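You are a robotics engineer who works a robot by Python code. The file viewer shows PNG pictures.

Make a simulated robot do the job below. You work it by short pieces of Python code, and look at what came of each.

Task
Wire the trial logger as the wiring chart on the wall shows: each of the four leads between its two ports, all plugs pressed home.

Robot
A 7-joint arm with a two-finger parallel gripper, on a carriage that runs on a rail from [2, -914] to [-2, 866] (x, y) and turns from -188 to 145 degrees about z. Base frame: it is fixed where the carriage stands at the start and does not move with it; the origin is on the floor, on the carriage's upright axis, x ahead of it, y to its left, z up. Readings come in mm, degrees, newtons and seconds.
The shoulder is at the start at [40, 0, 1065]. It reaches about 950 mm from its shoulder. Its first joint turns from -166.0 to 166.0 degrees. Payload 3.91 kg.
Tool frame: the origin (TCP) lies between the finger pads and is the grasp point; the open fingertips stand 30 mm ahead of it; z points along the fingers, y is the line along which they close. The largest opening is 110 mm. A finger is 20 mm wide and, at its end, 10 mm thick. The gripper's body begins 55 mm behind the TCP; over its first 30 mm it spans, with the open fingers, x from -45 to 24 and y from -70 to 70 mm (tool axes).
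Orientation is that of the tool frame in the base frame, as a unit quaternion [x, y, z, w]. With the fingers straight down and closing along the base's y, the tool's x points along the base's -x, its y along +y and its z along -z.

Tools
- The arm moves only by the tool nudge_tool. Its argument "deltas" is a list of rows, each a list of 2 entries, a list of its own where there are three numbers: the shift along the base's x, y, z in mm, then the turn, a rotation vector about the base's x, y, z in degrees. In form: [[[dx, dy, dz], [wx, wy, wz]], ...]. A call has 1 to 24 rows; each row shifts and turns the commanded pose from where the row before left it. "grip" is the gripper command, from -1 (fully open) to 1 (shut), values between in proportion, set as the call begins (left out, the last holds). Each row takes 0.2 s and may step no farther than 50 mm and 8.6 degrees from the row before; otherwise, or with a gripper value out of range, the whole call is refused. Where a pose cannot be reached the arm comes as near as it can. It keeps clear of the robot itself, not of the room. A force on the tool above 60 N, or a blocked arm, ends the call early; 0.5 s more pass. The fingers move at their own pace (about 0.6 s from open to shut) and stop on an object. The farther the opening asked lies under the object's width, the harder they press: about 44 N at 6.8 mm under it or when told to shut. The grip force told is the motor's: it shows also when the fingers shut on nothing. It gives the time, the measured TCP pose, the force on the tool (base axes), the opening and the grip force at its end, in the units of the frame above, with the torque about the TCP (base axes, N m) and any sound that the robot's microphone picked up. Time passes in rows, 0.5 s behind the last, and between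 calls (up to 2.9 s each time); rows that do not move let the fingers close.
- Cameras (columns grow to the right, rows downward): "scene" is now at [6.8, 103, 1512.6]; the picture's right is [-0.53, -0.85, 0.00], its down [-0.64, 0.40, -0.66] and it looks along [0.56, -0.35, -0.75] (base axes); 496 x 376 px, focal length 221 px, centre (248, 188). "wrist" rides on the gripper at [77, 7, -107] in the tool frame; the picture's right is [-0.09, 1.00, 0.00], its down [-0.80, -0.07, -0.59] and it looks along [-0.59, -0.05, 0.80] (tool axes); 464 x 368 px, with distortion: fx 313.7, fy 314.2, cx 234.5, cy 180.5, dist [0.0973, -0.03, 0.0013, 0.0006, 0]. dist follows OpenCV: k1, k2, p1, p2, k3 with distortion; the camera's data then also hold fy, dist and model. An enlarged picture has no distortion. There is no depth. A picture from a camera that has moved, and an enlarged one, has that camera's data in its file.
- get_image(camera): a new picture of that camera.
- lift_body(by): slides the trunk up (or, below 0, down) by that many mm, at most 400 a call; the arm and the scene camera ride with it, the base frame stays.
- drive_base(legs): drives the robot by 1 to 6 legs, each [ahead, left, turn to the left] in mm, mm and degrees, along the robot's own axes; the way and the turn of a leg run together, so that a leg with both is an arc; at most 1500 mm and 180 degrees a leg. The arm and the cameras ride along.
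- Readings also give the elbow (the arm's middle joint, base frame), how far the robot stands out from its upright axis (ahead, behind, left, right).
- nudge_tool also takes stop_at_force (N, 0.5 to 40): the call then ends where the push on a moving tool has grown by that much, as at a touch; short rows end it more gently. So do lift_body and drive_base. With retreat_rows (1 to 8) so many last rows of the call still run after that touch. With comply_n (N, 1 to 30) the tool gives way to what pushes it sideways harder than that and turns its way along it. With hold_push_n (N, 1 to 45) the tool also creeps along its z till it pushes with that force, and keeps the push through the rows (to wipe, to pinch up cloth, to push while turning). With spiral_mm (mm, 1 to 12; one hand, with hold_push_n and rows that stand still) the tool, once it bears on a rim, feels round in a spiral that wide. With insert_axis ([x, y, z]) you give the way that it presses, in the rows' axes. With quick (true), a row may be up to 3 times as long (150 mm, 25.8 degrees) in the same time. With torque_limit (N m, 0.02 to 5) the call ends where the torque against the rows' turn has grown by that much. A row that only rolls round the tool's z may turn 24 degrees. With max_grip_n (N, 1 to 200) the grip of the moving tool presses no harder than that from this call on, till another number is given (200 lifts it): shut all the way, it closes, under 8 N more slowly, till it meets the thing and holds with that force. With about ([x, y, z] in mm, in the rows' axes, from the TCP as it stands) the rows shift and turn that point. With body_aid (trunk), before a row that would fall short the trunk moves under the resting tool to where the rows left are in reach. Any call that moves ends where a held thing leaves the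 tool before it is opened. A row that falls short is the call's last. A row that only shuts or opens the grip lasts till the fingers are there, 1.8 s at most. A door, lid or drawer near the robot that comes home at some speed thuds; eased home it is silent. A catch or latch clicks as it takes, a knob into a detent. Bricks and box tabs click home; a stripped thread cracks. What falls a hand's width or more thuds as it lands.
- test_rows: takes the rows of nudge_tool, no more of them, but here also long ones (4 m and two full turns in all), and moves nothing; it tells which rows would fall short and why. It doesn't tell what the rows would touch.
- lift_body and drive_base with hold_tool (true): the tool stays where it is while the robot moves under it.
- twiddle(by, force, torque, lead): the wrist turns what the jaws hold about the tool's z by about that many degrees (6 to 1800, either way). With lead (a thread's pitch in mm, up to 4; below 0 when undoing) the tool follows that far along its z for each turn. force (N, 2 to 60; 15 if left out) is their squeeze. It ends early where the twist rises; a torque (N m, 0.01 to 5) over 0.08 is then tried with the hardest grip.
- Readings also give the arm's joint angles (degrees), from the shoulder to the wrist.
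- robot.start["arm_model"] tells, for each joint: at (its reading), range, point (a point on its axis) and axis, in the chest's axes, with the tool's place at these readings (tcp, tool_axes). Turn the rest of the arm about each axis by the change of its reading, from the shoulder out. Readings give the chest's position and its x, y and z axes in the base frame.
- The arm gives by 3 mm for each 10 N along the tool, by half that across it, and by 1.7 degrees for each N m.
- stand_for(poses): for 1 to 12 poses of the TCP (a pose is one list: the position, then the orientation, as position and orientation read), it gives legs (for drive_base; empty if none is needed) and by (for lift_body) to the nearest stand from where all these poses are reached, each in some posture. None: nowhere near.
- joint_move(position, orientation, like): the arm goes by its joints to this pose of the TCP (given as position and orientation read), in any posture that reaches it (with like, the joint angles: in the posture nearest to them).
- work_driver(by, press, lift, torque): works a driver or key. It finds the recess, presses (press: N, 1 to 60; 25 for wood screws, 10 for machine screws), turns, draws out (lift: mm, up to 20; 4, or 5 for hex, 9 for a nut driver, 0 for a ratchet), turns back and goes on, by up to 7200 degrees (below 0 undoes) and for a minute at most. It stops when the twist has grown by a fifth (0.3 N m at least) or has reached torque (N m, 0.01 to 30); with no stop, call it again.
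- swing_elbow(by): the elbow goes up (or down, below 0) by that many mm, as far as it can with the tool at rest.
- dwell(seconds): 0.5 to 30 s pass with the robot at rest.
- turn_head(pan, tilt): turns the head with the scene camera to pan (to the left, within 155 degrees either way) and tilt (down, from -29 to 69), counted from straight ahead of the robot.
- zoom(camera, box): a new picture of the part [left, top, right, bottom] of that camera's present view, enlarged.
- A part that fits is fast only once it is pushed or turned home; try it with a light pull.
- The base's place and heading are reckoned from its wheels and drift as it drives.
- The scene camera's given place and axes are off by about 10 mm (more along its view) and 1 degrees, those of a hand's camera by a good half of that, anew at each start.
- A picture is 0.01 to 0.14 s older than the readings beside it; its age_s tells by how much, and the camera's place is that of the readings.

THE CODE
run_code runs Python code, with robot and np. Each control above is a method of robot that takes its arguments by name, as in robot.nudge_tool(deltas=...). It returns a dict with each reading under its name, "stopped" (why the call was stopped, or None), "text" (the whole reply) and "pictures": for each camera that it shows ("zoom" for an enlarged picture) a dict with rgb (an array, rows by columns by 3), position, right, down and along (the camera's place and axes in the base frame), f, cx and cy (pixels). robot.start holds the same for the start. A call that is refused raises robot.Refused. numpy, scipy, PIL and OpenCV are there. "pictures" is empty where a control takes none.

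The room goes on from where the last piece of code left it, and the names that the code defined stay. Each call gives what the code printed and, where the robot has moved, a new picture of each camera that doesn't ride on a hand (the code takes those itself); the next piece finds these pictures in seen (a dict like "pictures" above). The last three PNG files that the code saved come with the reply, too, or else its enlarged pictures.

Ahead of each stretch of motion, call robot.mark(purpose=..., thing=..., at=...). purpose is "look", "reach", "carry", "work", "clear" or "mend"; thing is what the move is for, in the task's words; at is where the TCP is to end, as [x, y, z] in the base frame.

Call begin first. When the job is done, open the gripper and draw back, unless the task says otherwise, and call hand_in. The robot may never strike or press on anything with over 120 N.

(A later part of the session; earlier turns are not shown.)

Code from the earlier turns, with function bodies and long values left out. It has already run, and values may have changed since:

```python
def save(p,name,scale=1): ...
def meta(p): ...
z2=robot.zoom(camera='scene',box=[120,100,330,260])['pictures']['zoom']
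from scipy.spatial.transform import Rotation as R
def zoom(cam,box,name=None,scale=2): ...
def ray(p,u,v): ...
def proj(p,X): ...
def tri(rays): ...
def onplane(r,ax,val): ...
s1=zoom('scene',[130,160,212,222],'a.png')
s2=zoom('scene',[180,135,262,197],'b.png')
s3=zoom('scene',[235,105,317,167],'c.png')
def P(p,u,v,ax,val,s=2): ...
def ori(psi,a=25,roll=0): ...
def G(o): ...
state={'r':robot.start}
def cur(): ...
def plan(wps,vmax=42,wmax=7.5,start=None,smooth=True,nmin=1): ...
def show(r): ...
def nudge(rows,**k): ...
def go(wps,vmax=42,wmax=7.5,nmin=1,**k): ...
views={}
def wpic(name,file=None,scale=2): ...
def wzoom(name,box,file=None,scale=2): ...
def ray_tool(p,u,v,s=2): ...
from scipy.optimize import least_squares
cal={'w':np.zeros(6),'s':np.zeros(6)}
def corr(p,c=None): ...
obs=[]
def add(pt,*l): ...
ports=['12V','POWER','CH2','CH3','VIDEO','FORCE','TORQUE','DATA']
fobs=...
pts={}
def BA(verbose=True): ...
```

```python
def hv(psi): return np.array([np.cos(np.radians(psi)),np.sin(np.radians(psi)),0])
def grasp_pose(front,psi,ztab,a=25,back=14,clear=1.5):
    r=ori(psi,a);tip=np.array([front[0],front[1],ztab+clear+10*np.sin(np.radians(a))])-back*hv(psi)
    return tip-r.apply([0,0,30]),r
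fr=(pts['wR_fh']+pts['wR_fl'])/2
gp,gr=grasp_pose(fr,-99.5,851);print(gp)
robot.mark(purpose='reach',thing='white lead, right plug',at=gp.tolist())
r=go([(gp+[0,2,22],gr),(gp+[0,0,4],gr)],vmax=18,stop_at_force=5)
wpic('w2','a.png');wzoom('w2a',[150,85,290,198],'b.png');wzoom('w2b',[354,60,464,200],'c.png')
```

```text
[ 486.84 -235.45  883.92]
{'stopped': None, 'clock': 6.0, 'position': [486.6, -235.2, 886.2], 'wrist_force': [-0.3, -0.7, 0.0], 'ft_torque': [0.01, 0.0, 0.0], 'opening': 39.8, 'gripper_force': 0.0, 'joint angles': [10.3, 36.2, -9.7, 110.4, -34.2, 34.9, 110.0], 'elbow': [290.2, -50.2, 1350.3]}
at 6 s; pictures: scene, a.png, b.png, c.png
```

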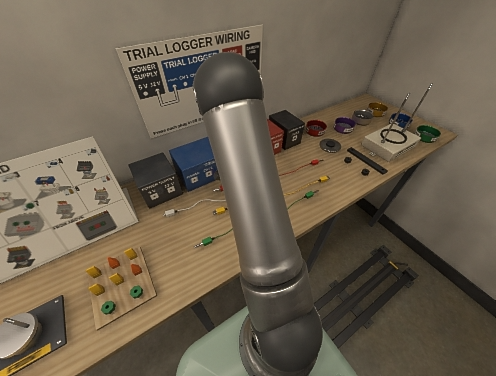

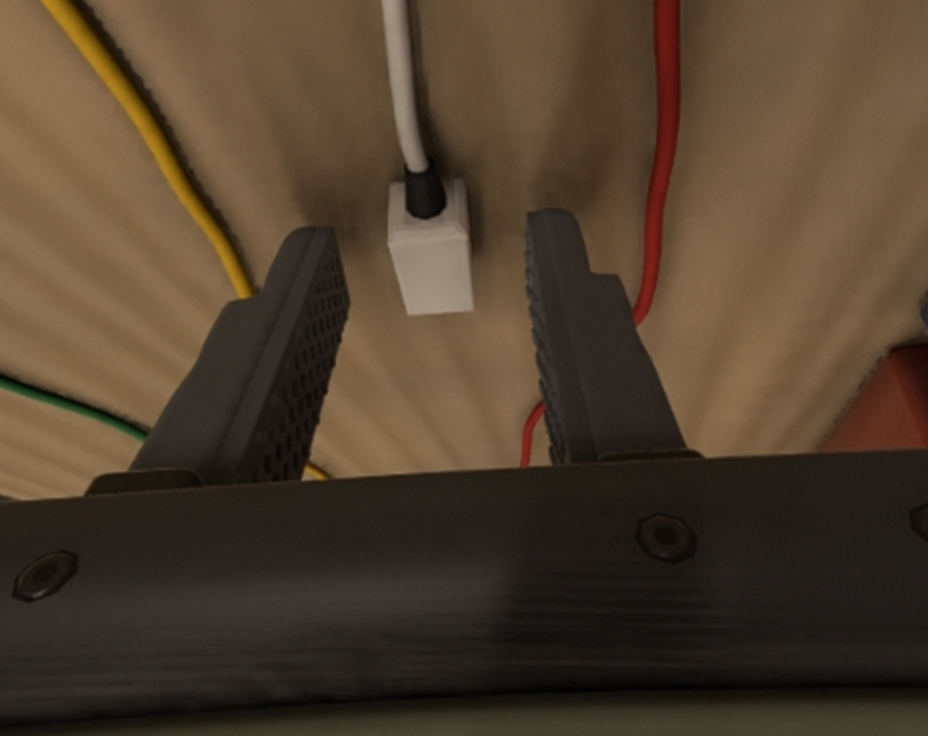

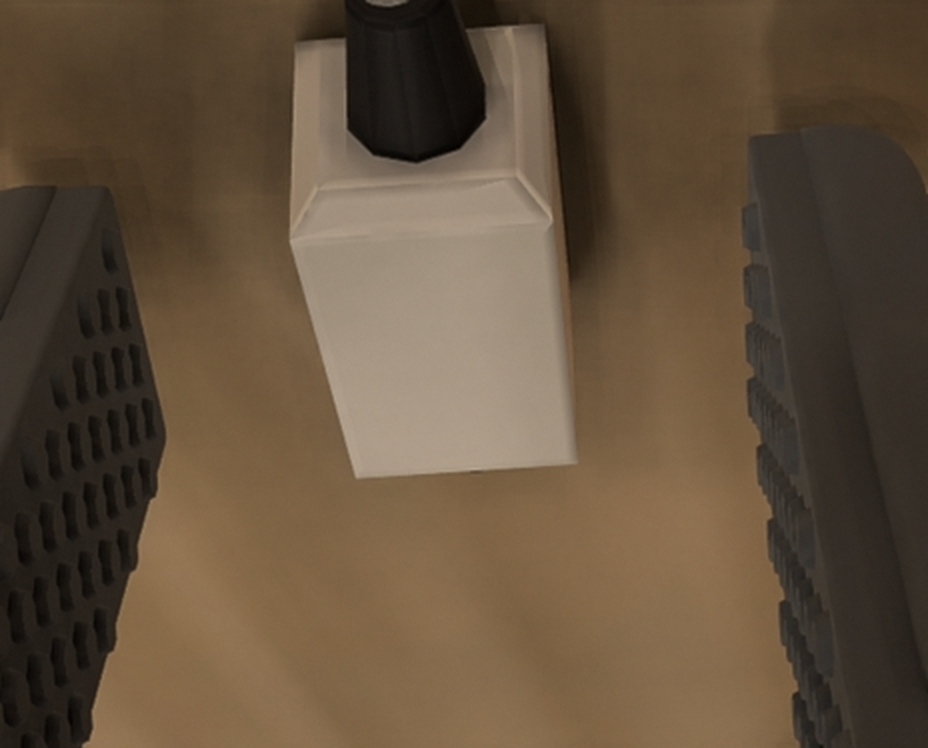

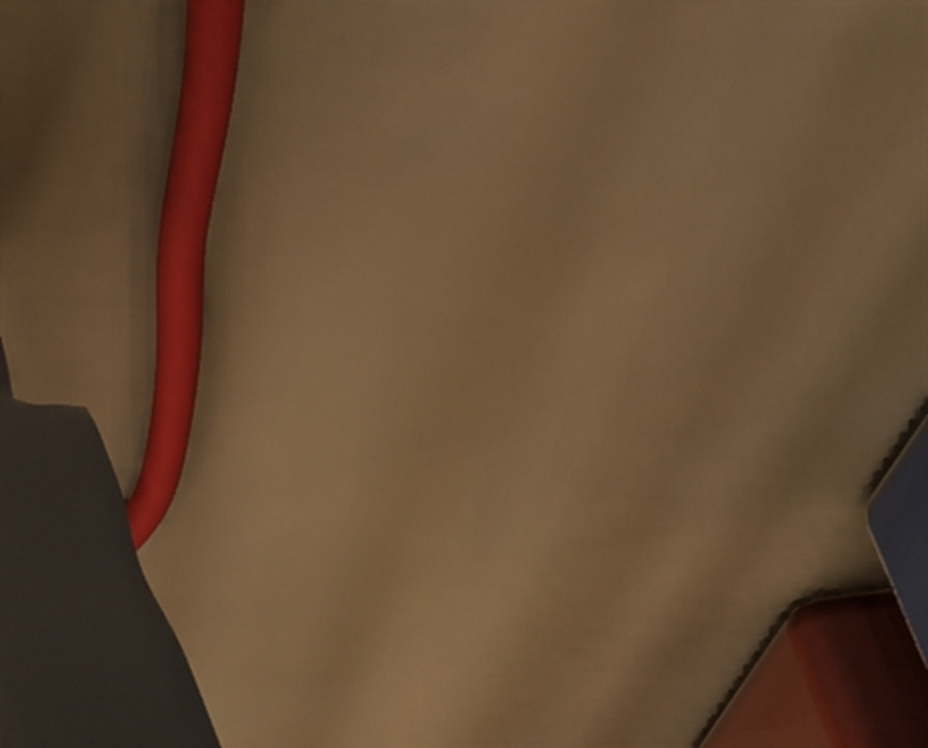

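```python
add('wR_fl',('w2a',356,478));add('wR_fh',('w2a',578,463));add('wR_rl',('w2a',290,241));add('wR_rh',('w2a',554,219))
add('wR_bl',('w2a',294,42),('w1a',237,146));add('wR_bh',('w2a',546,24),('w1a',439,129))
add('c_TLbr',('w2b',866,508),('w1b',527,25),('s2',903,346));add('c_LAbl',('w2b',792,608),('w1b',484,146),('s3',292,684))
fobs+=[('w2a',108,185,1,-1,39.8),('w2a',750,135,1,1,39.8),('w2a',167,440,-1,-1,39.8)]
BA()
print(cur()[0],cur()[1].as_matrix(),np.degrees((cur()[1]*gr.inv()).as_rotvec()))
```

```text
cal {'w': array([ 8.49,  3.94, 15.21, -0.42,  0.05, -0.15]), 's': array([ 8.26,  7.54, 20.2 ,  1.14,  0.19,  0.3 ])} 
sd [0.44 0.99 1.55 0.11 0.15 0.14 5.21 5.18 4.21 0.33 0.33 0.18] 
pad [ 9.71  0.9  29.  ] g [856.79 900.51 604.57  -0.28  -0.  ] sd [1.9  1.76 1.84 4.8 ] cost 13.94254824382567
12V [604.56  39.88 900.51] [2.04 2.15 1.83]
CH2 [ 604.57 -170.36  900.49] [1.36 1.86 1.83]
CH3 [ 604.57 -230.42  900.48] [1.23 1.85 1.83]
DATA [ 604.63 -540.6   900.47] [1.49 2.44 1.82]
FORCE [ 604.66 -377.78  900.57] [0.93 2.07 1.76]
POWER [604.51 -50.2  900.47] [1.69 1.84 1.83]
TORQUE [ 604.67 -437.68  900.5 ] [1.24 2.1  1.82]
VIDEO [ 604.96 -290.56  900.6 ] [0.94 1.75 1.76]
b_gR [ 341.88 -368.87  857.01] [0.96 1.12 2.03]
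b_rL [ 540.49 -165.25  856.64] [1.26 1.43 2.01]
b_rR [ 468.74 -518.47  856.7 ] [1.43 1.47 2.1 ]
b_wR [ 488.2  -223.89  856.38] [0.65 1.19 1.77]
b_yR [ 375.08 -475.    856.83] [1.14 1.3  2.09]
c_LAbl [ 606.49 -348.65  848.88] [1.04 2.19 1.96]
c_TLbr [ 606.96 -324.76  848.93] [1.06 2.13 1.96]
t_gR [ 336.1  -438.53  857.05] [1.03 1.21 2.08]
t_rR [ 454.9 -586.8  856.9] [1.54 1.69 2.15]
wR_bh [ 493.88 -239.49  845.14] [1.53 5.57 6.37]
wR_bl [ 477.26 -237.09  844.45] [2.51 5.87 6.89]
wR_fh [ 489.61 -264.45  863.8 ] [0.56 1.2  1.63]
wR_fl [ 473.45 -262.3   863.18] [0.6  1.18 1.61]
wR_rh [ 494.52 -236.97  864.41] [0.54 1.22 1.7 ]
wR_rl [ 478.24 -234.52  863.6 ] [0.59 1.2  1.67]
big residuals []
[ 486.6 -235.2  886.2] [[ 0.15  0.99 -0.07]
 [ 0.9  -0.16 -0.41]
 [-0.42 -0.   -0.91]] [ 0.34 -0.03  0.11]
at 6 s; pictures: none, as the robot has not moved
```

```python
cmd={'p':np.array([486.6,-235.2,886.2]),'r':cur()[1]}
def nudge(rows,**k):
    r=robot.nudge_tool(deltas=rows,**k);state['r']=r;show(r)
    p,q=cmd['p'].copy(),cmd['r']
    for d,w in rows: p=p+d;q=R.from_rotvec(np.radians(w))*q
    mp,mq=cur()
    if r['stopped'] or 'hold_push_n' in k or 'comply_n' in k: p,q=mp,mq
    cmd['p'],cmd['r']=p,q
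    print('  meas-cmd',mp-p,np.degrees((mq*q.inv()).as_rotvec()))
    return r
def go(wps,vmax=42,wmax=7.5,nmin=1,**k):
    rows=plan(wps,vmax,wmax,nmin=nmin,start=(cmd['p'],cmd['r']));assert len(rows)<=24,len(rows)
    return nudge(rows,**k)
Z=[[0,0,0],[0,0,0]]
fr=(pts['wR_fh']+pts['wR_fl'])/2
gp,gr=grasp_pose(fr,-99.8,849.8);print(gp)
r=go([(gp,gr)],vmax=5,stop_at_force=5)
r=nudge([Z],grip=1)
wpic('w3','a.png');wzoom('w3a',[150,85,290,198],'b.png')
```

```text
[ 486.07 -237.09  882.72]
{'stopped': None, 'clock': 6.8, 'position': [487.2, -237.7, 883.0], 'wrist_force': [0.6, 0.1, 0.3], 'ft_torque': [0.0, 0.01, 0.01], 'opening': 39.8, 'gripper_force': 0.1, 'joint angles': [9.9, 37.0, -10.2, 110.0, -34.3, 34.9, 110.7], 'elbow': [291.5, -52.4, 1344.5]}
  meas-cmd [ 1.13 -0.61  0.28] [-0.08  0.14 -0.12]
{'stopped': None, 'clock': 7.3, 'position': [487.0, -237.9, 883.2], 'wrist_force': [0.1, 0.4, 0.0], 'ft_torque': [0.01, -0.01, -0.02], 'opening': 14.8, 'gripper_force': 44.1, 'joint angles': [9.9, 37.0, -10.2, 110.0, -34.4, 34.9, 110.7], 'elbow': [291.5, -52.4, 1344.5]}
  | mean force: [-0.05, 0.05, 0.12]
  meas-cmd [ 0.93 -0.81  0.48] [-0.08  0.14 -0.12]
at 7 s; pictures: scene, a.png, b.png
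```

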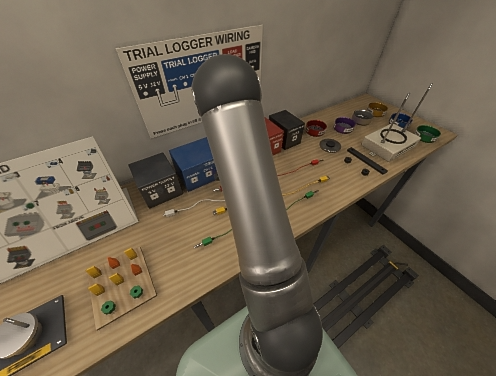

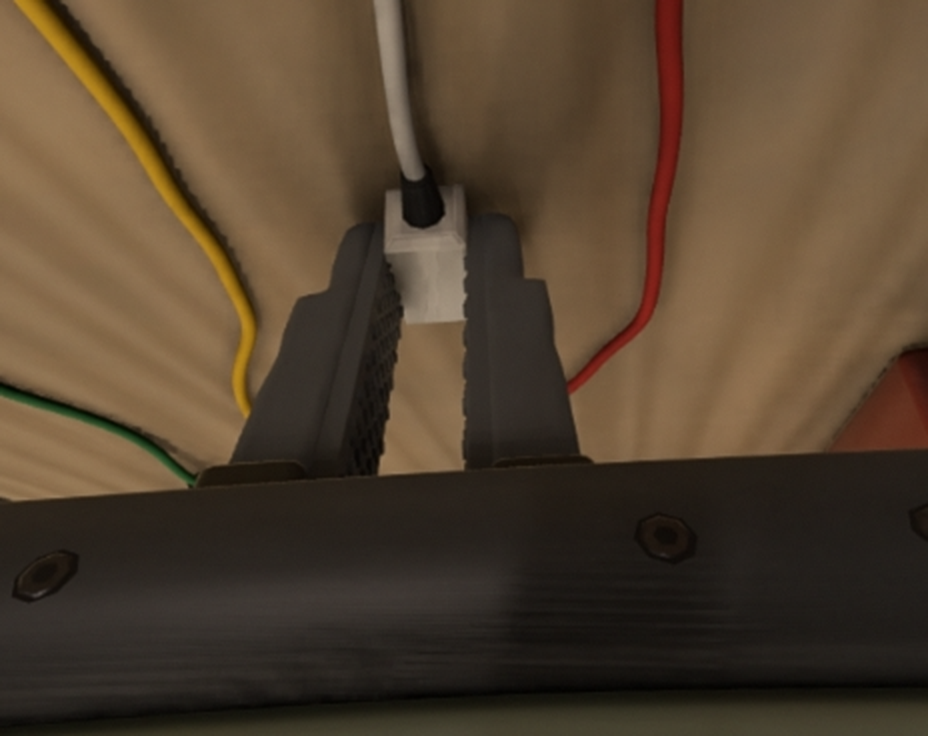

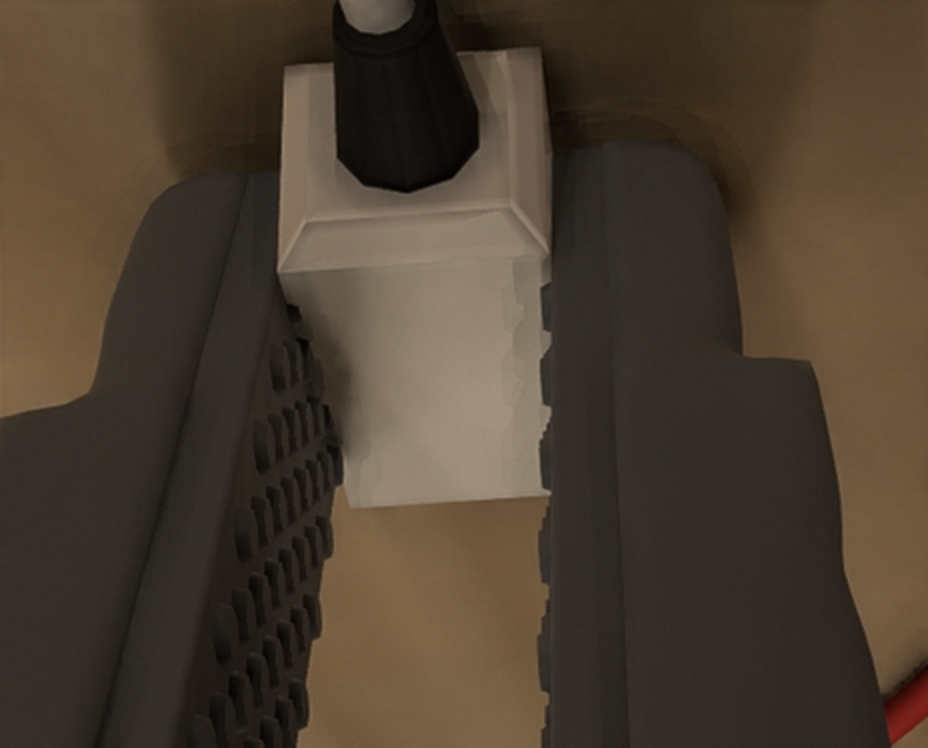

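```python
hold={'fwd':26.0,'down':26.2}
def port_pose(port,gap):  # gap: plug body's front face to box face
    X=pts[port];return np.array([X[0]-gap-hold['fwd'],X[1],X[2]+hold['down']])
tp=port_pose('POWER',32)
robot.mark(purpose='carry',thing='white lead, right plug to POWER',at=port_pose('POWER',0).tolist())
r=go([([487,-232,925],ori(-92)),([500,-160,942],ori(-45)),([520,-65,935],ori(-6)),(tp,ori(0))])
wpic('w4','a.png');wzoom('w4a',[150,85,290,198],'b.png')
zoom('scene',[130,140,260,240],'c.png');
```

```text
{'stopped': None, 'clock': 10.8, 'position': [546.1, -48.5, 927.2], 'wrist_force': [-0.1, -0.6, -0.2], 'ft_torque': [0.01, 0.01, -0.04], 'opening': 14.8, 'gripper_force': 43.8, 'joint angles': [30.2, 27.5, 27.6, 122.2, -49.5, 11.6, 39.1], 'elbow': [226.6, -88.4, 1387.3]}
  meas-cmd [-0.41  1.7   0.53] [ 0.39 -0.29 -0.15]
at 11 s; pictures: scene, a.png, b.png, c.png
```

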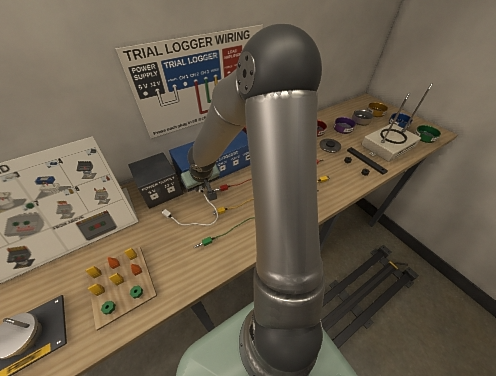

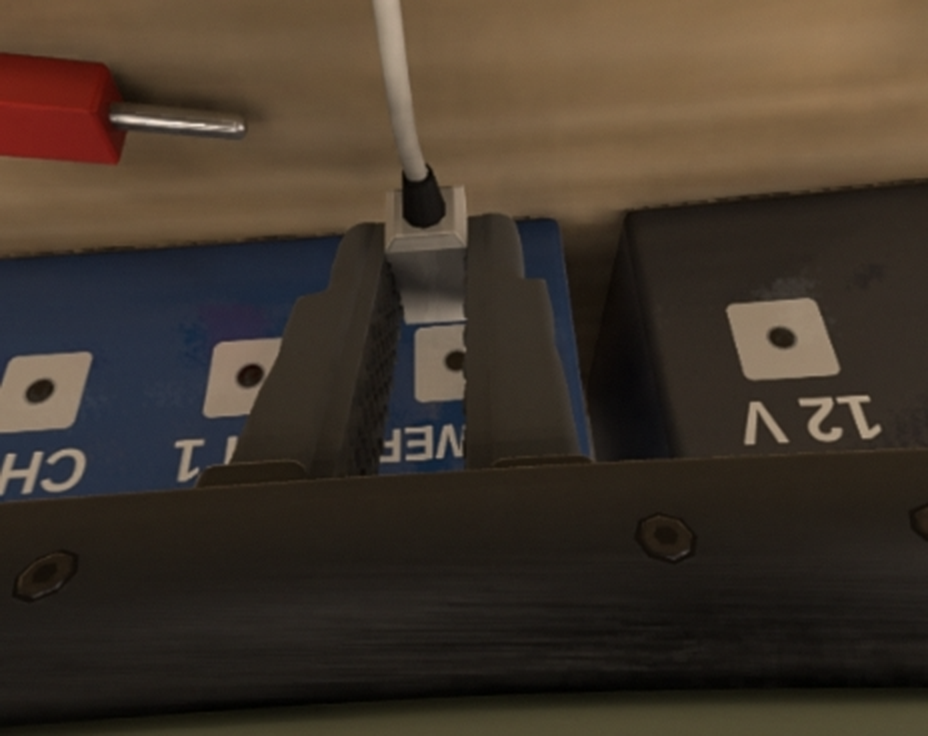

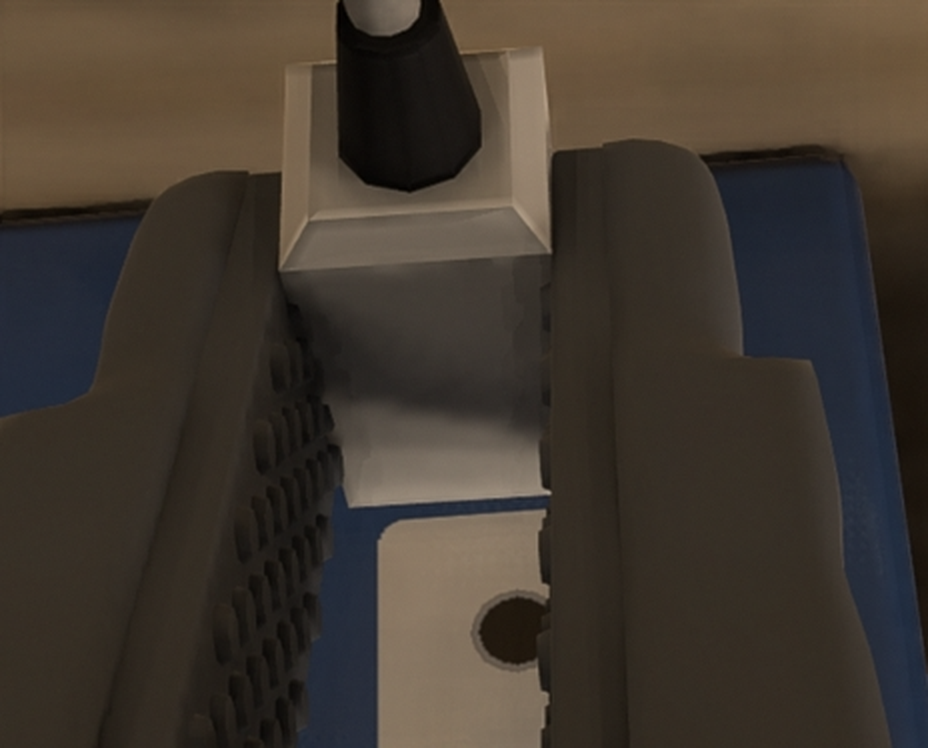

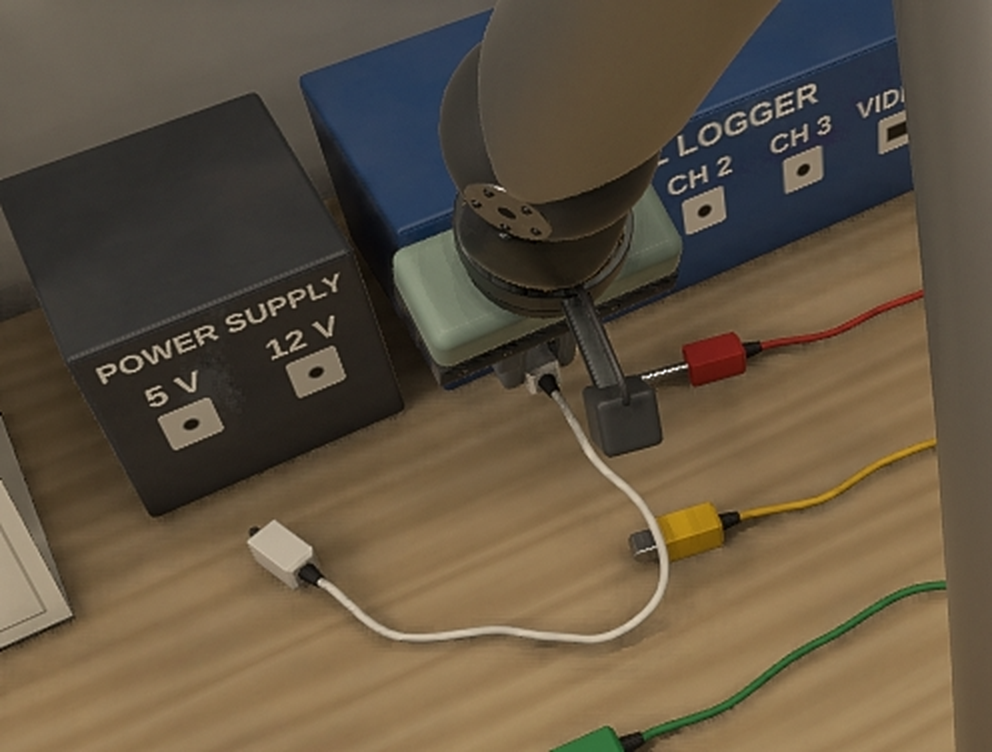

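```python
wzoom('w4b',[330,110,450,207],'a.png');wzoom('w4c',[0,140,140,253],'b.png');wzoom('w4d',[0,5,140,118],'c.png')
```

```text
at 11 s; pictures: a.png, b.png, c.png
```

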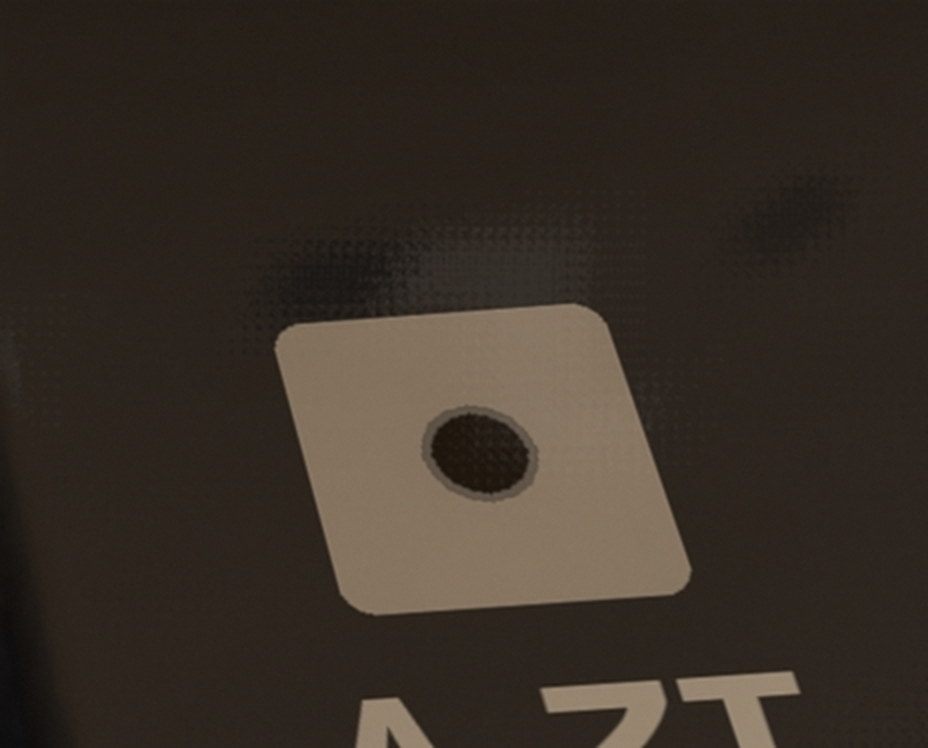

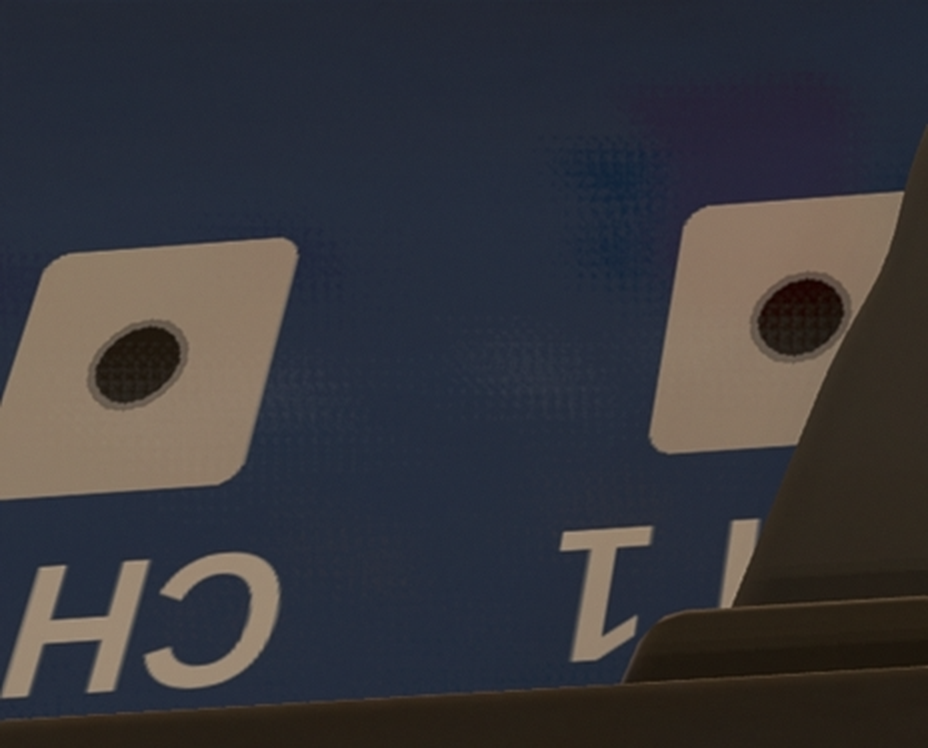

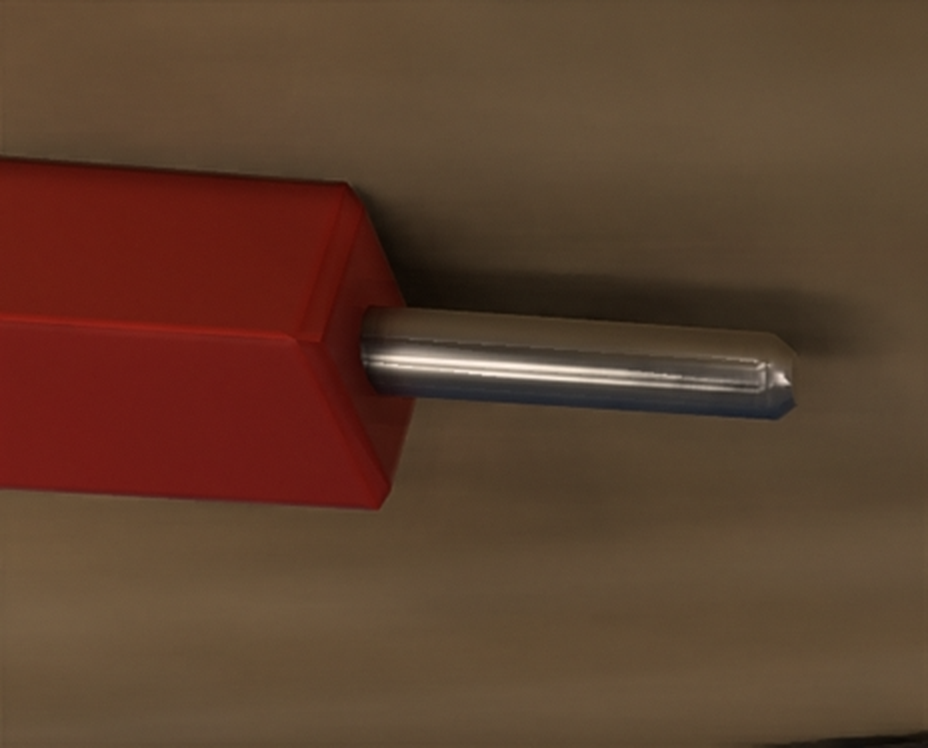

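```python
add('POWER',('w4a',517,630));add('12V',('w4b',480,453));add('CH2',('w4c',138,365));add('CH1',('w4c',801,317),('s2',349,470),('s1',954,167));ports.append('CH1')
add('t_rL',('w4d',788,378),('s2',400,676))
fobs+=[('w4a',280,172,1,-1,14.8)] if False else []
BA()
def level(p,X):  # point in the hand's level frame (fwd,left,up) for pitch 25
    return ori(0).apply(p['rot'].inv().apply(X-p['tcp']))
def lray(p,u,v,a=25):
    o,d=ray(corr(p),u/2-.25,v/2-.25);M=ori(0,a)*p['rot'].inv();return M.apply(o-p['tcp']),M.apply(d)
p=views['w4a']
def width_fit(p,l,r,W):
    rl,rr=lray(p,*l),lray(p,*r)
    f=lambda z:np.linalg.norm(onplane(rl,2,z)-onplane(rr,2,z))-W
    from scipy.optimize import brentq
    z=brentq(f,-60,10);return onplane(rl,2,z),onplane(rr,2,z)
for W in (16,16.3):
    print(W,width_fit(p,(279,272),(552,252),W),width_fit(p,(285,66),(542,46),W))
for z in (-18,-19,-20):
    print(z,[onplane(lray(p,*uv),2,z) for uv in [(279,272),(552,252),(350,507),(550,494)]])
```

```text
cal {'w': array([ 8.27,  4.22, 14.35, -0.45,  0.13, -0.15]), 's': array([ 9.08,  5.5 , 16.66,  1.02,  0.07,  0.25])} 
sd [0.35 0.91 0.93 0.11 0.11 0.11 5.12 4.66 2.33 0.31 0.32 0.14] 
pad [ 9.74  1.   28.48] g [857.71 901.92 604.53  -0.32  -0.  ] sd [1.55 1.11 1.23 3.52] cost 14.611679009251192
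12V [604.5   42.01 901.98] [1.34 0.72 1.18]
CH1 [ 604.62 -108.54  901.94] [1.08 0.71 1.17]
CH2 [ 604.53 -168.92  901.9 ] [0.98 0.99 1.16]
CH3 [ 604.54 -228.99  901.89] [0.98 1.32 1.21]
DATA [ 604.62 -539.15  901.88] [1.26 2.01 1.2 ]
FORCE [ 604.67 -376.27  901.92] [0.75 1.55 1.15]
POWER [604.48 -48.38 901.91] [1.19 0.59 1.18]
TORQUE [ 604.65 -436.31  901.91] [1.07 1.69 1.2 ]
VIDEO [ 604.87 -289.12  901.97] [0.74 1.18 1.15]
b_gR [ 341.86 -368.41  857.99] [0.96 0.89 1.71]
b_rL [ 540.87 -164.22  857.43] [1.16 0.9  1.71]
b_rR [ 468.93 -517.86  857.61] [1.37 1.24 1.79]
b_wR [ 488.4  -223.13  857.31] [0.57 0.78 1.38]
b_yR [ 375.13 -474.49  857.8 ] [1.12 1.08 1.77]
c_LAbl [ 606.52 -347.36  850.08] [0.97 1.85 1.51]
c_TLbr [ 606.92 -323.44  850.16] [0.99 1.75 1.49]
t_gR [ 336.1  -438.07  858.05] [1.03 0.99 1.76]
t_rL [555.05 -95.9  857.69] [1.45 0.9  1.83]
t_rR [ 455.09 -586.17  857.82] [1.45 1.44 1.85]
wR_bh [ 493.92 -239.34  845.45] [1.51 5.54 6.32]
wR_bl [ 477.26 -236.89  844.82] [2.5  5.85 6.84]
wR_fh [ 489.82 -263.71  864.69] [0.49 0.85 1.24]
wR_fl [ 473.66 -261.59  864.05] [0.52 0.84 1.24]
wR_rh [ 494.7  -236.19  865.33] [0.47 0.83 1.29]
wR_rl [ 478.43 -233.78  864.5 ] [0.52 0.81 1.27]
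big residuals []
16 (array([ -4.75,  -8.06, -16.34]), array([ -4.72,   7.94, -16.34])) (array([ -4.72,  -8.17, -32.35]), array([ -4.68,   7.83, -32.35]))
16.3 (array([ -2.94,  -8.45, -17.78]), array([ -2.91,   7.85, -17.78])) (array([ -2.91,  -8.57, -34.08]), array([ -2.87,   7.73, -34.08]))
-18 [array([ -2.67,  -8.51, -18.  ]), array([ -2.64,   7.83, -18.  ]), array([ 24.26,  -8.68, -18.  ]), array([ 24.35,   5.56, -18.  ])]
-19 [array([ -1.41,  -8.79, -19.  ]), array([ -1.38,   7.77, -19.  ]), array([ 25.86,  -8.96, -19.  ]), array([ 25.96,   5.47, -19.  ])]
-20 [array([ -0.15,  -9.07, -20.  ]), array([ -0.12,   7.7 , -20.  ]), array([ 27.46,  -9.24, -20.  ]), array([ 27.56,   5.37, -20.  ])]
at 11 s; pictures: none, as the robot has not moved
```

```python
hold={'fwd':25.5,'down':25.3}
robot.mark(purpose='work',thing='white lead, plug into POWER',at=port_pose('POWER',0).tolist())
mp,mq=cur();off=mp-cmd['p']
tp=port_pose('POWER',12)+[0,0.3,0]
r=go([(tp-[0,off[1],off[2]],ori(0))],vmax=12,stop_at_force=4)
wpic('w5','a.png')
print(cur()[0]-tp)
```

```text
{'stopped': None, 'clock': 12.1, 'position': [567.5, -47.6, 927.6], 'wrist_force': [-0.4, 0.4, -0.5], 'ft_torque': [-0.05, -0.01, 0.04], 'opening': 14.8, 'gripper_force': 44.0, 'joint angles': [30.3, 30.0, 28.8, 118.2, -48.5, 13.9, 37.5], 'elbow': [236.1, -95.0, 1377.6]}
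  meas-cmd [0.52 2.18 0.92] [ 0.39 -0.29 -0.15]
[0.52 0.48 0.39]
at 12 s; pictures: scene, a.png
```

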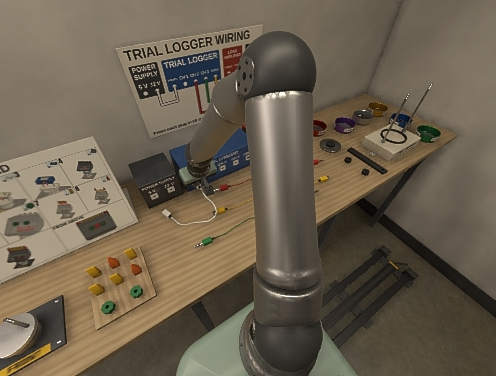

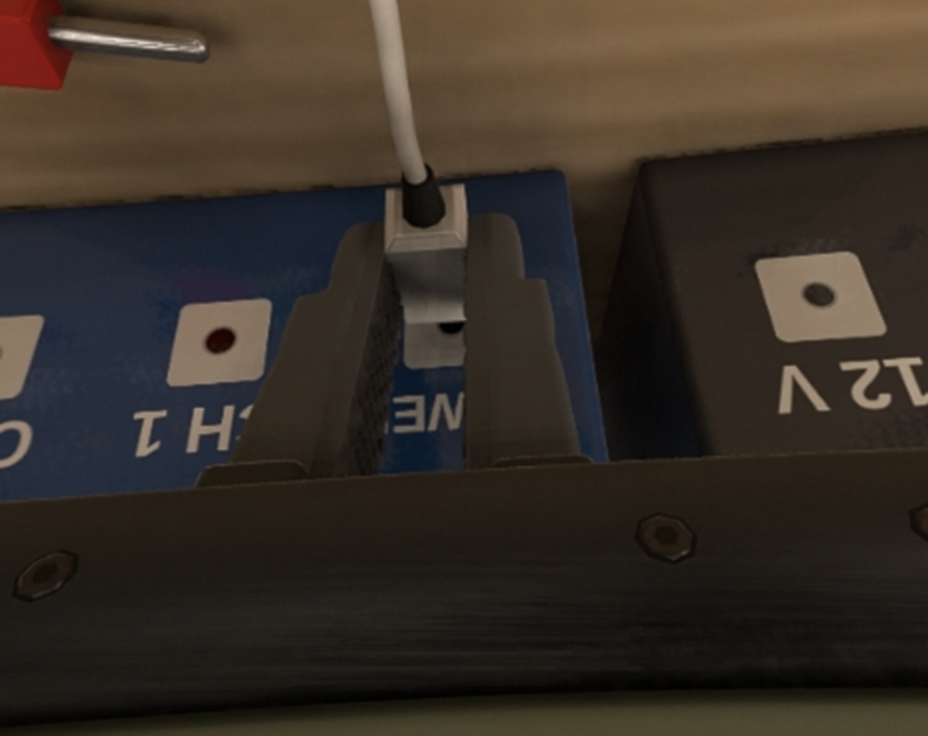

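```python
p=wzoom('w5a',[150,85,290,198],'a.png')
add('CH1',('w5',220,340));add('12V',('w5',819,294))
BA(False);print(pts['POWER'],pts['12V'],pts['CH1'],level(p,pts['POWER']))
print(proj(corr(p),pts['POWER'])*2)
for z in (-17,-18): print([onplane(lray(p,*uv),2,z) for uv in [(279,272),(552,252),(350,507)]])
```

```text
cal {'w': array([ 8.28,  4.19, 14.42, -0.45,  0.13, -0.16]), 's': array([ 9.04,  5.82, 16.87,  1.03,  0.08,  0.22])} 
sd [0.35 0.9  0.92 0.11 0.11 0.11 5.11 4.62 2.31 0.3  0.32 0.13] 
pad [ 9.74  0.99 28.5 ] g [857.65 901.95 604.05  -1.43   0.  ] sd [1.54 1.1  1.16 3.39] cost 15.378217620307721
big residuals []
[604.09 -48.33 901.98] [603.92  42.08 902.  ] [ 604.21 -108.44  901.92] [ 36.46  -0.81 -25.8 ]
[494.77 506.75]
[array([ -5.48,  -9.21, -17.  ]), array([ -5.43,   6.71, -17.  ]), array([ 20.8 ,  -9.44, -17.  ])]
[array([ -4.22,  -9.49, -18.  ]), array([ -4.17,   6.64, -18.  ]), array([ 22.41,  -9.72, -18.  ])]
at 12 s; pictures: a.png
```

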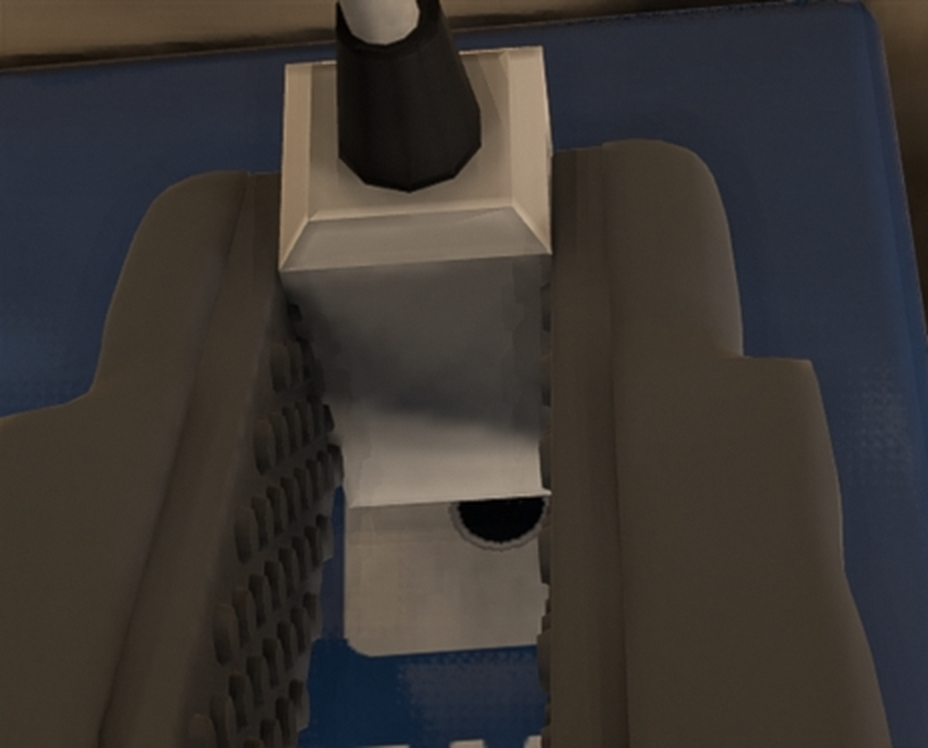

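```python
for n,p in views.items():
    if 'tcp' in p:
        A=np.c_[p['right'],p['down'],p['along']];U,_,Vt=np.linalg.svd(A);A=U@Vt
        print(n,p['rot'].inv().apply(p['position']-p['tcp']),(p['rot'].inv()*R.from_matrix(A)).as_rotvec(degrees=True),p['position'])
r=robot.get_image(camera='wrist');print({k:v for k,v in r.items() if k!='pictures'})
```

```text
w0 [  78.7     6.61 -107.39] [-27.54 -30.3   91.42] [ 125.2 -386.6 1306.9]
wz1 [  78.7     6.61 -107.39] [-27.54 -30.3   91.42] [ 125.2 -386.6 1306.9]
wz2 [  78.7     6.61 -107.39] [-27.54 -30.3   91.42] [ 125.2 -386.6 1306.9]
f0L [  78.7     6.61 -107.39] [-27.54 -30.3   91.42] [ 125.2 -386.6 1306.9]
f0R [  78.7     6.61 -107.39] [-27.54 -30.3   91.42] [ 125.2 -386.6 1306.9]
w1 [  77.91    6.37 -106.06] [-27.62 -30.12  91.51] [ 526.2 -101.8  999.1]
w1a [  77.91    6.37 -106.06] [-27.62 -30.12  91.51] [ 526.2 -101.8  999.1]
w1b [  77.91    6.37 -106.06] [-27.62 -30.12  91.51] [ 526.2 -101.8  999.1]
w2 [  78.11    6.04 -106.29] [-27.61 -30.2   91.58] [ 511.4 -122.4  950.2]
w2a [  78.11    6.04 -106.29] [-27.61 -30.2   91.58] [ 511.4 -122.4  950.2]
w2b [  78.11    6.04 -106.29] [-27.61 -30.2   91.58] [ 511.4 -122.4  950.2]
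w3 [  77.72    7.48 -106.44] [-27.7  -30.24  91.5 ] [ 514.4 -125.4  946.6]
w3a [  77.72    7.48 -106.44] [-27.7  -30.24  91.5 ] [ 514.4 -125.4  946.6]
w4 [  78.89    5.92 -106.47] [-27.55 -30.19  91.35] [429.3 -42.7 989.8]
w4a [  78.89    5.92 -106.47] [-27.55 -30.19  91.35] [429.3 -42.7 989.8]
w4b [  78.89    5.92 -106.47] [-27.55 -30.19  91.35] [429.3 -42.7 989.8]
w4c [  78.89    5.92 -106.47] [-27.55 -30.19  91.35] [429.3 -42.7 989.8]
w4d [  78.89    5.92 -106.47] [-27.55 -30.19  91.35] [429.3 -42.7 989.8]
w5 [  79.71    4.91 -105.65] [-27.54 -30.32  91.4 ] [450.3 -42.8 989.1]
w5a [  79.71    4.91 -105.65] [-27.54 -30.32  91.4 ] [450.3 -42.8 989.1]
{'stopped': None, 'text': 'taken', 'taken': ''}
at 12 s; pictures: none, as the robot has not moved
```

```python
r=nudge([[[1.5,0.7,0.2],[0,0,0]]]+[[[2,0,0],[0,0,0]]]*5,stop_at_force=7)
wzoom('w6a',[150,85,290,198],'a.png');
```

```text
{'stopped': "stopped in row 6: the force on the tool changed by as much as was asked; the commanded pose now lies on the row's line, as far along as the tool got", 'clock': 13.9, 'position': [574.1, -47.2, 927.9], 'wrist_force': [1.4, 1.6, -1.4], 'ft_torque': [0.08, -0.06, 0.04], 'opening': 14.8, 'gripper_force': 44.0, 'joint angles': [30.2, 30.9, 29.2, 116.8, -48.0, 14.6, 36.9], 'elbow': [244.3, -96.4, 1374.1]}
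  | stopped in row 6: the force on the tool changed by as much as was asked; the commanded pose now lies on the row's line, as far along as the tool got
  meas-cmd [0. 0. 0.] [0. 0. 0.]
at 14 s; pictures: scene, a.png
```

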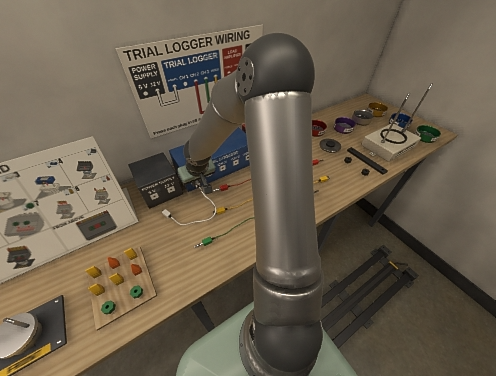

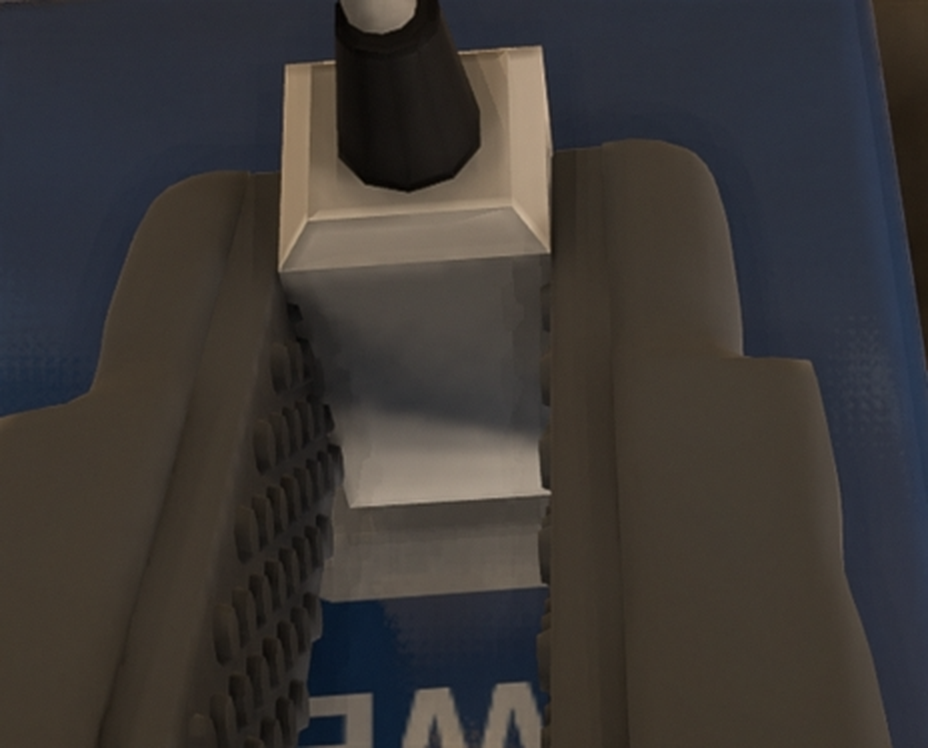

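```python
r=nudge([Z]*3,hold_push_n=20,insert_axis=[1,0,0],spiral_mm=3)
wzoom('w7a',[150,85,290,198],'a.png');wpic('w7','b.png');
```

```text
{'stopped': 'stopped in row 3: it sank and bears again, or is held from two sides; the commanded pose is now the measured one', 'clock': 23.8, 'position': [585.3, -45.5, 932.3], 'wrist_force': [-3.2, -0.6, 2.9], 'ft_torque': [-0.01, -0.13, 0.05], 'opening': 14.8, 'gripper_force': 44.1, 'joint angles': [30.3, 34.3, 33.2, 109.1, -41.2, 30.2, 28.9], 'elbow': [258.0, -104.8, 1362.2]}
  | mean force: [-8.72, 1.48, 0.06]
  | the tool went since the first touch: [8.0, 1.5, 3.9]
  | heard: snap
  | stopped in row 3: it sank and bears again, or is held from two sides; the commanded pose is now the measured one
  meas-cmd [0. 0. 0.] [0. 0. 0.]
at 24 s; pictures: scene, a.png, b.png
```

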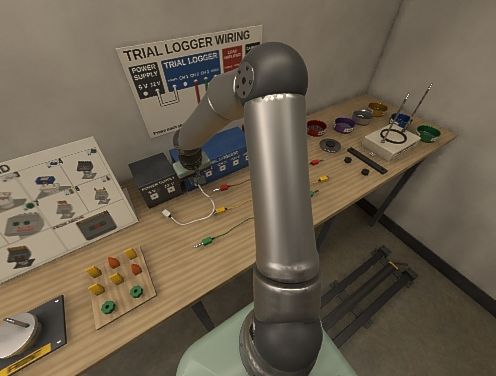

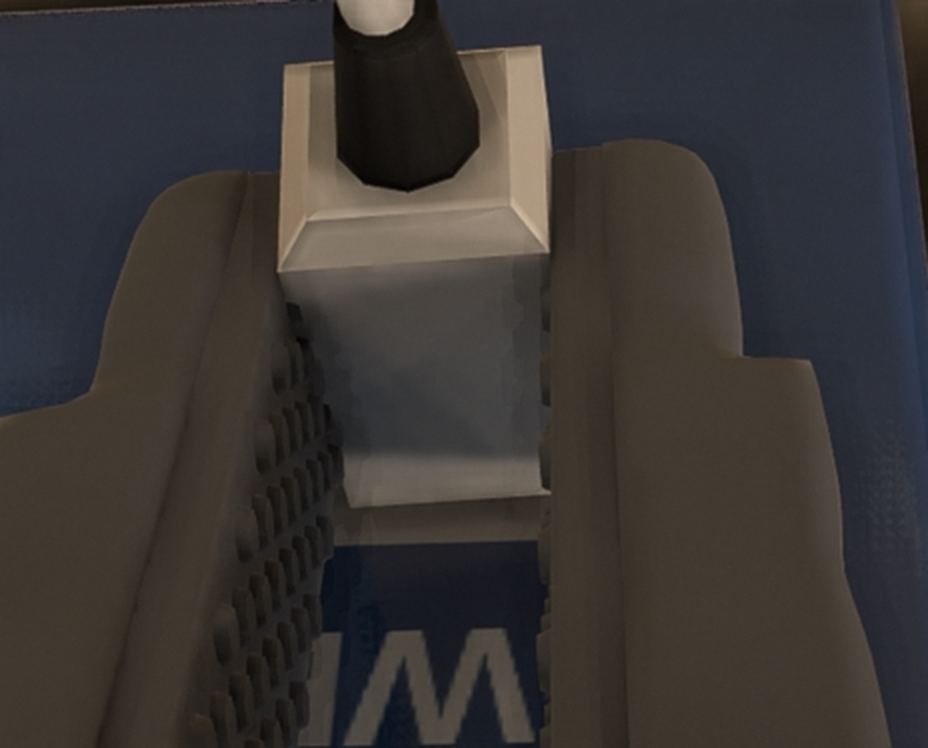

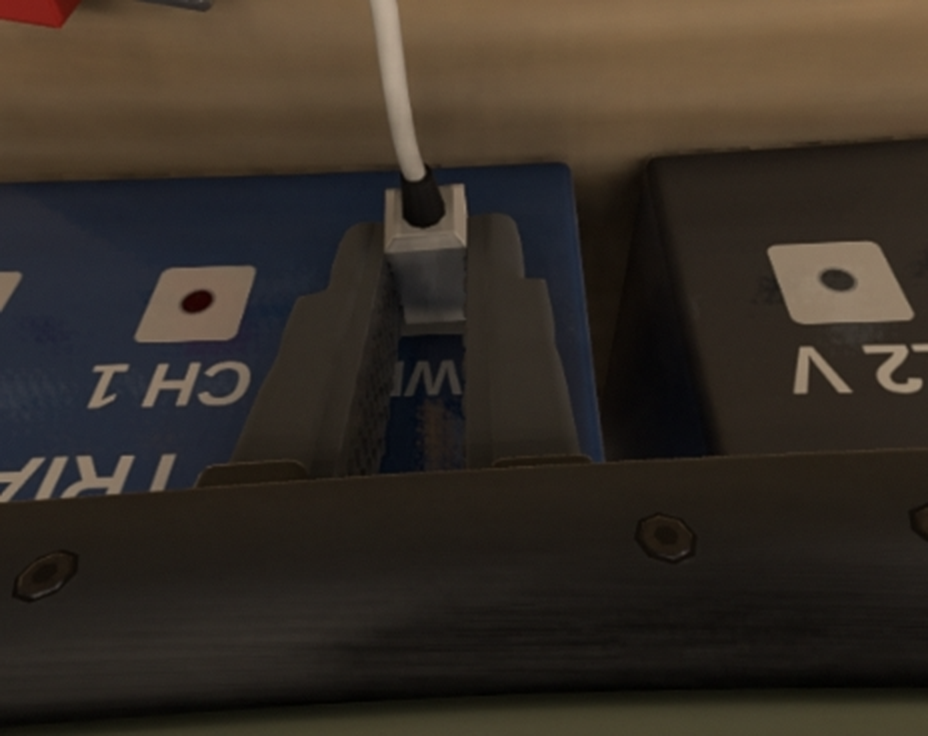

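```python
mp,mq=cur();print(mp,np.degrees((mq*ori(0).inv()).as_rotvec()))
L=np.array([25.5,-0.3,-25.3]);M=mq*ori(0).inv()
print('plug front',mp+M.apply(L),'axis',M.apply([1,0,0]))
print(state['r']['text'])
zoom('scene',[155,150,237,212],'a.png');
```

```text
[585.3 -45.5 932.3] [-2.95  8.43  0.05]
plug front [606.82 -47.17 903.58] axis [ 0.99 -0.   -0.15]
clock: 23.8
position: [585.3, -45.5, 932.3]
orientation: [-0.006, 0.989, -0.025, 0.144]
wrist_force: [-3.2, -0.6, 2.9]
mean force: [-8.72, 1.48, 0.06]
ft_torque: [-0.01, -0.13, 0.05]
opening: 14.8
gripper_force: 44.1
joint angles: [30.3, 34.3, 33.2, 109.1, -41.2, 30.2, 28.9]
elbow: [258.0, -104.8, 1362.2]
joints allow a turn about the tool's z of: [230.0, -220.0]
the tool went since the first touch: [8.0, 1.5, 3.9]
trunk travel left (down, up): [-510.0, 80.0]
robot x, y, heading: [-0.6, -0.4, -0.3]
stands out: [610.0, 209.0, 1077.0, 1124.0]
chest position: [0.1, 0.2, 1065.9]
chest axes: [[1.0, 0.0, 0.0004], [0.0, 1.0, 0.0], [-0.0004, 0.0, 1.0]]
head pan, tilt: [-32.3, 48.9]
heard: snap
stopped in row 3: it sank and bears again, or is held from two sides; the commanded pose is now the measured one
at 24 s; pictures: a.png
```

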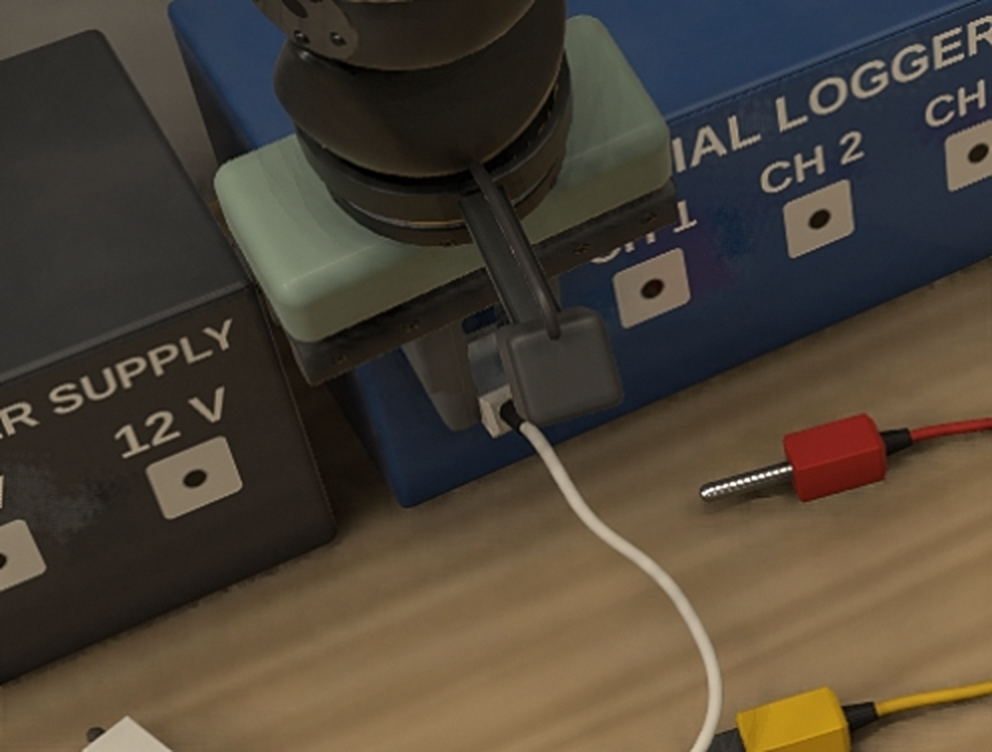

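```python
robot.mark(purpose='work',thing='white lead, plug into POWER',at=[581,-47.3,927.9])
r=go([([581,-47.2,927.9],ori(0))],vmax=3,wmax=2.5,stop_at_force=15)
print(np.degrees((cur()[1]*ori(0).inv()).as_rotvec()))
wzoom('w8a',[150,85,290,198],'a.png');wpic('w8','b.png');
```

```text
{'stopped': None, 'clock': 25.1, 'position': [580.3, -46.6, 927.2], 'wrist_force': [-3.5, 0.0, 1.6], 'ft_torque': [-0.01, 0.03, 0.04], 'opening': 14.8, 'gripper_force': 43.8, 'joint angles': [29.3, 31.4, 28.5, 115.4, -45.4, 15.8, 34.3], 'elbow': [246.7, -94.2, 1369.8]}
  meas-cmd [-0.7  0.6 -0.7] [0.11 0.29 0.02]
[0.11 0.29 0.02]
at 25 s; pictures: scene, a.png, b.png
```

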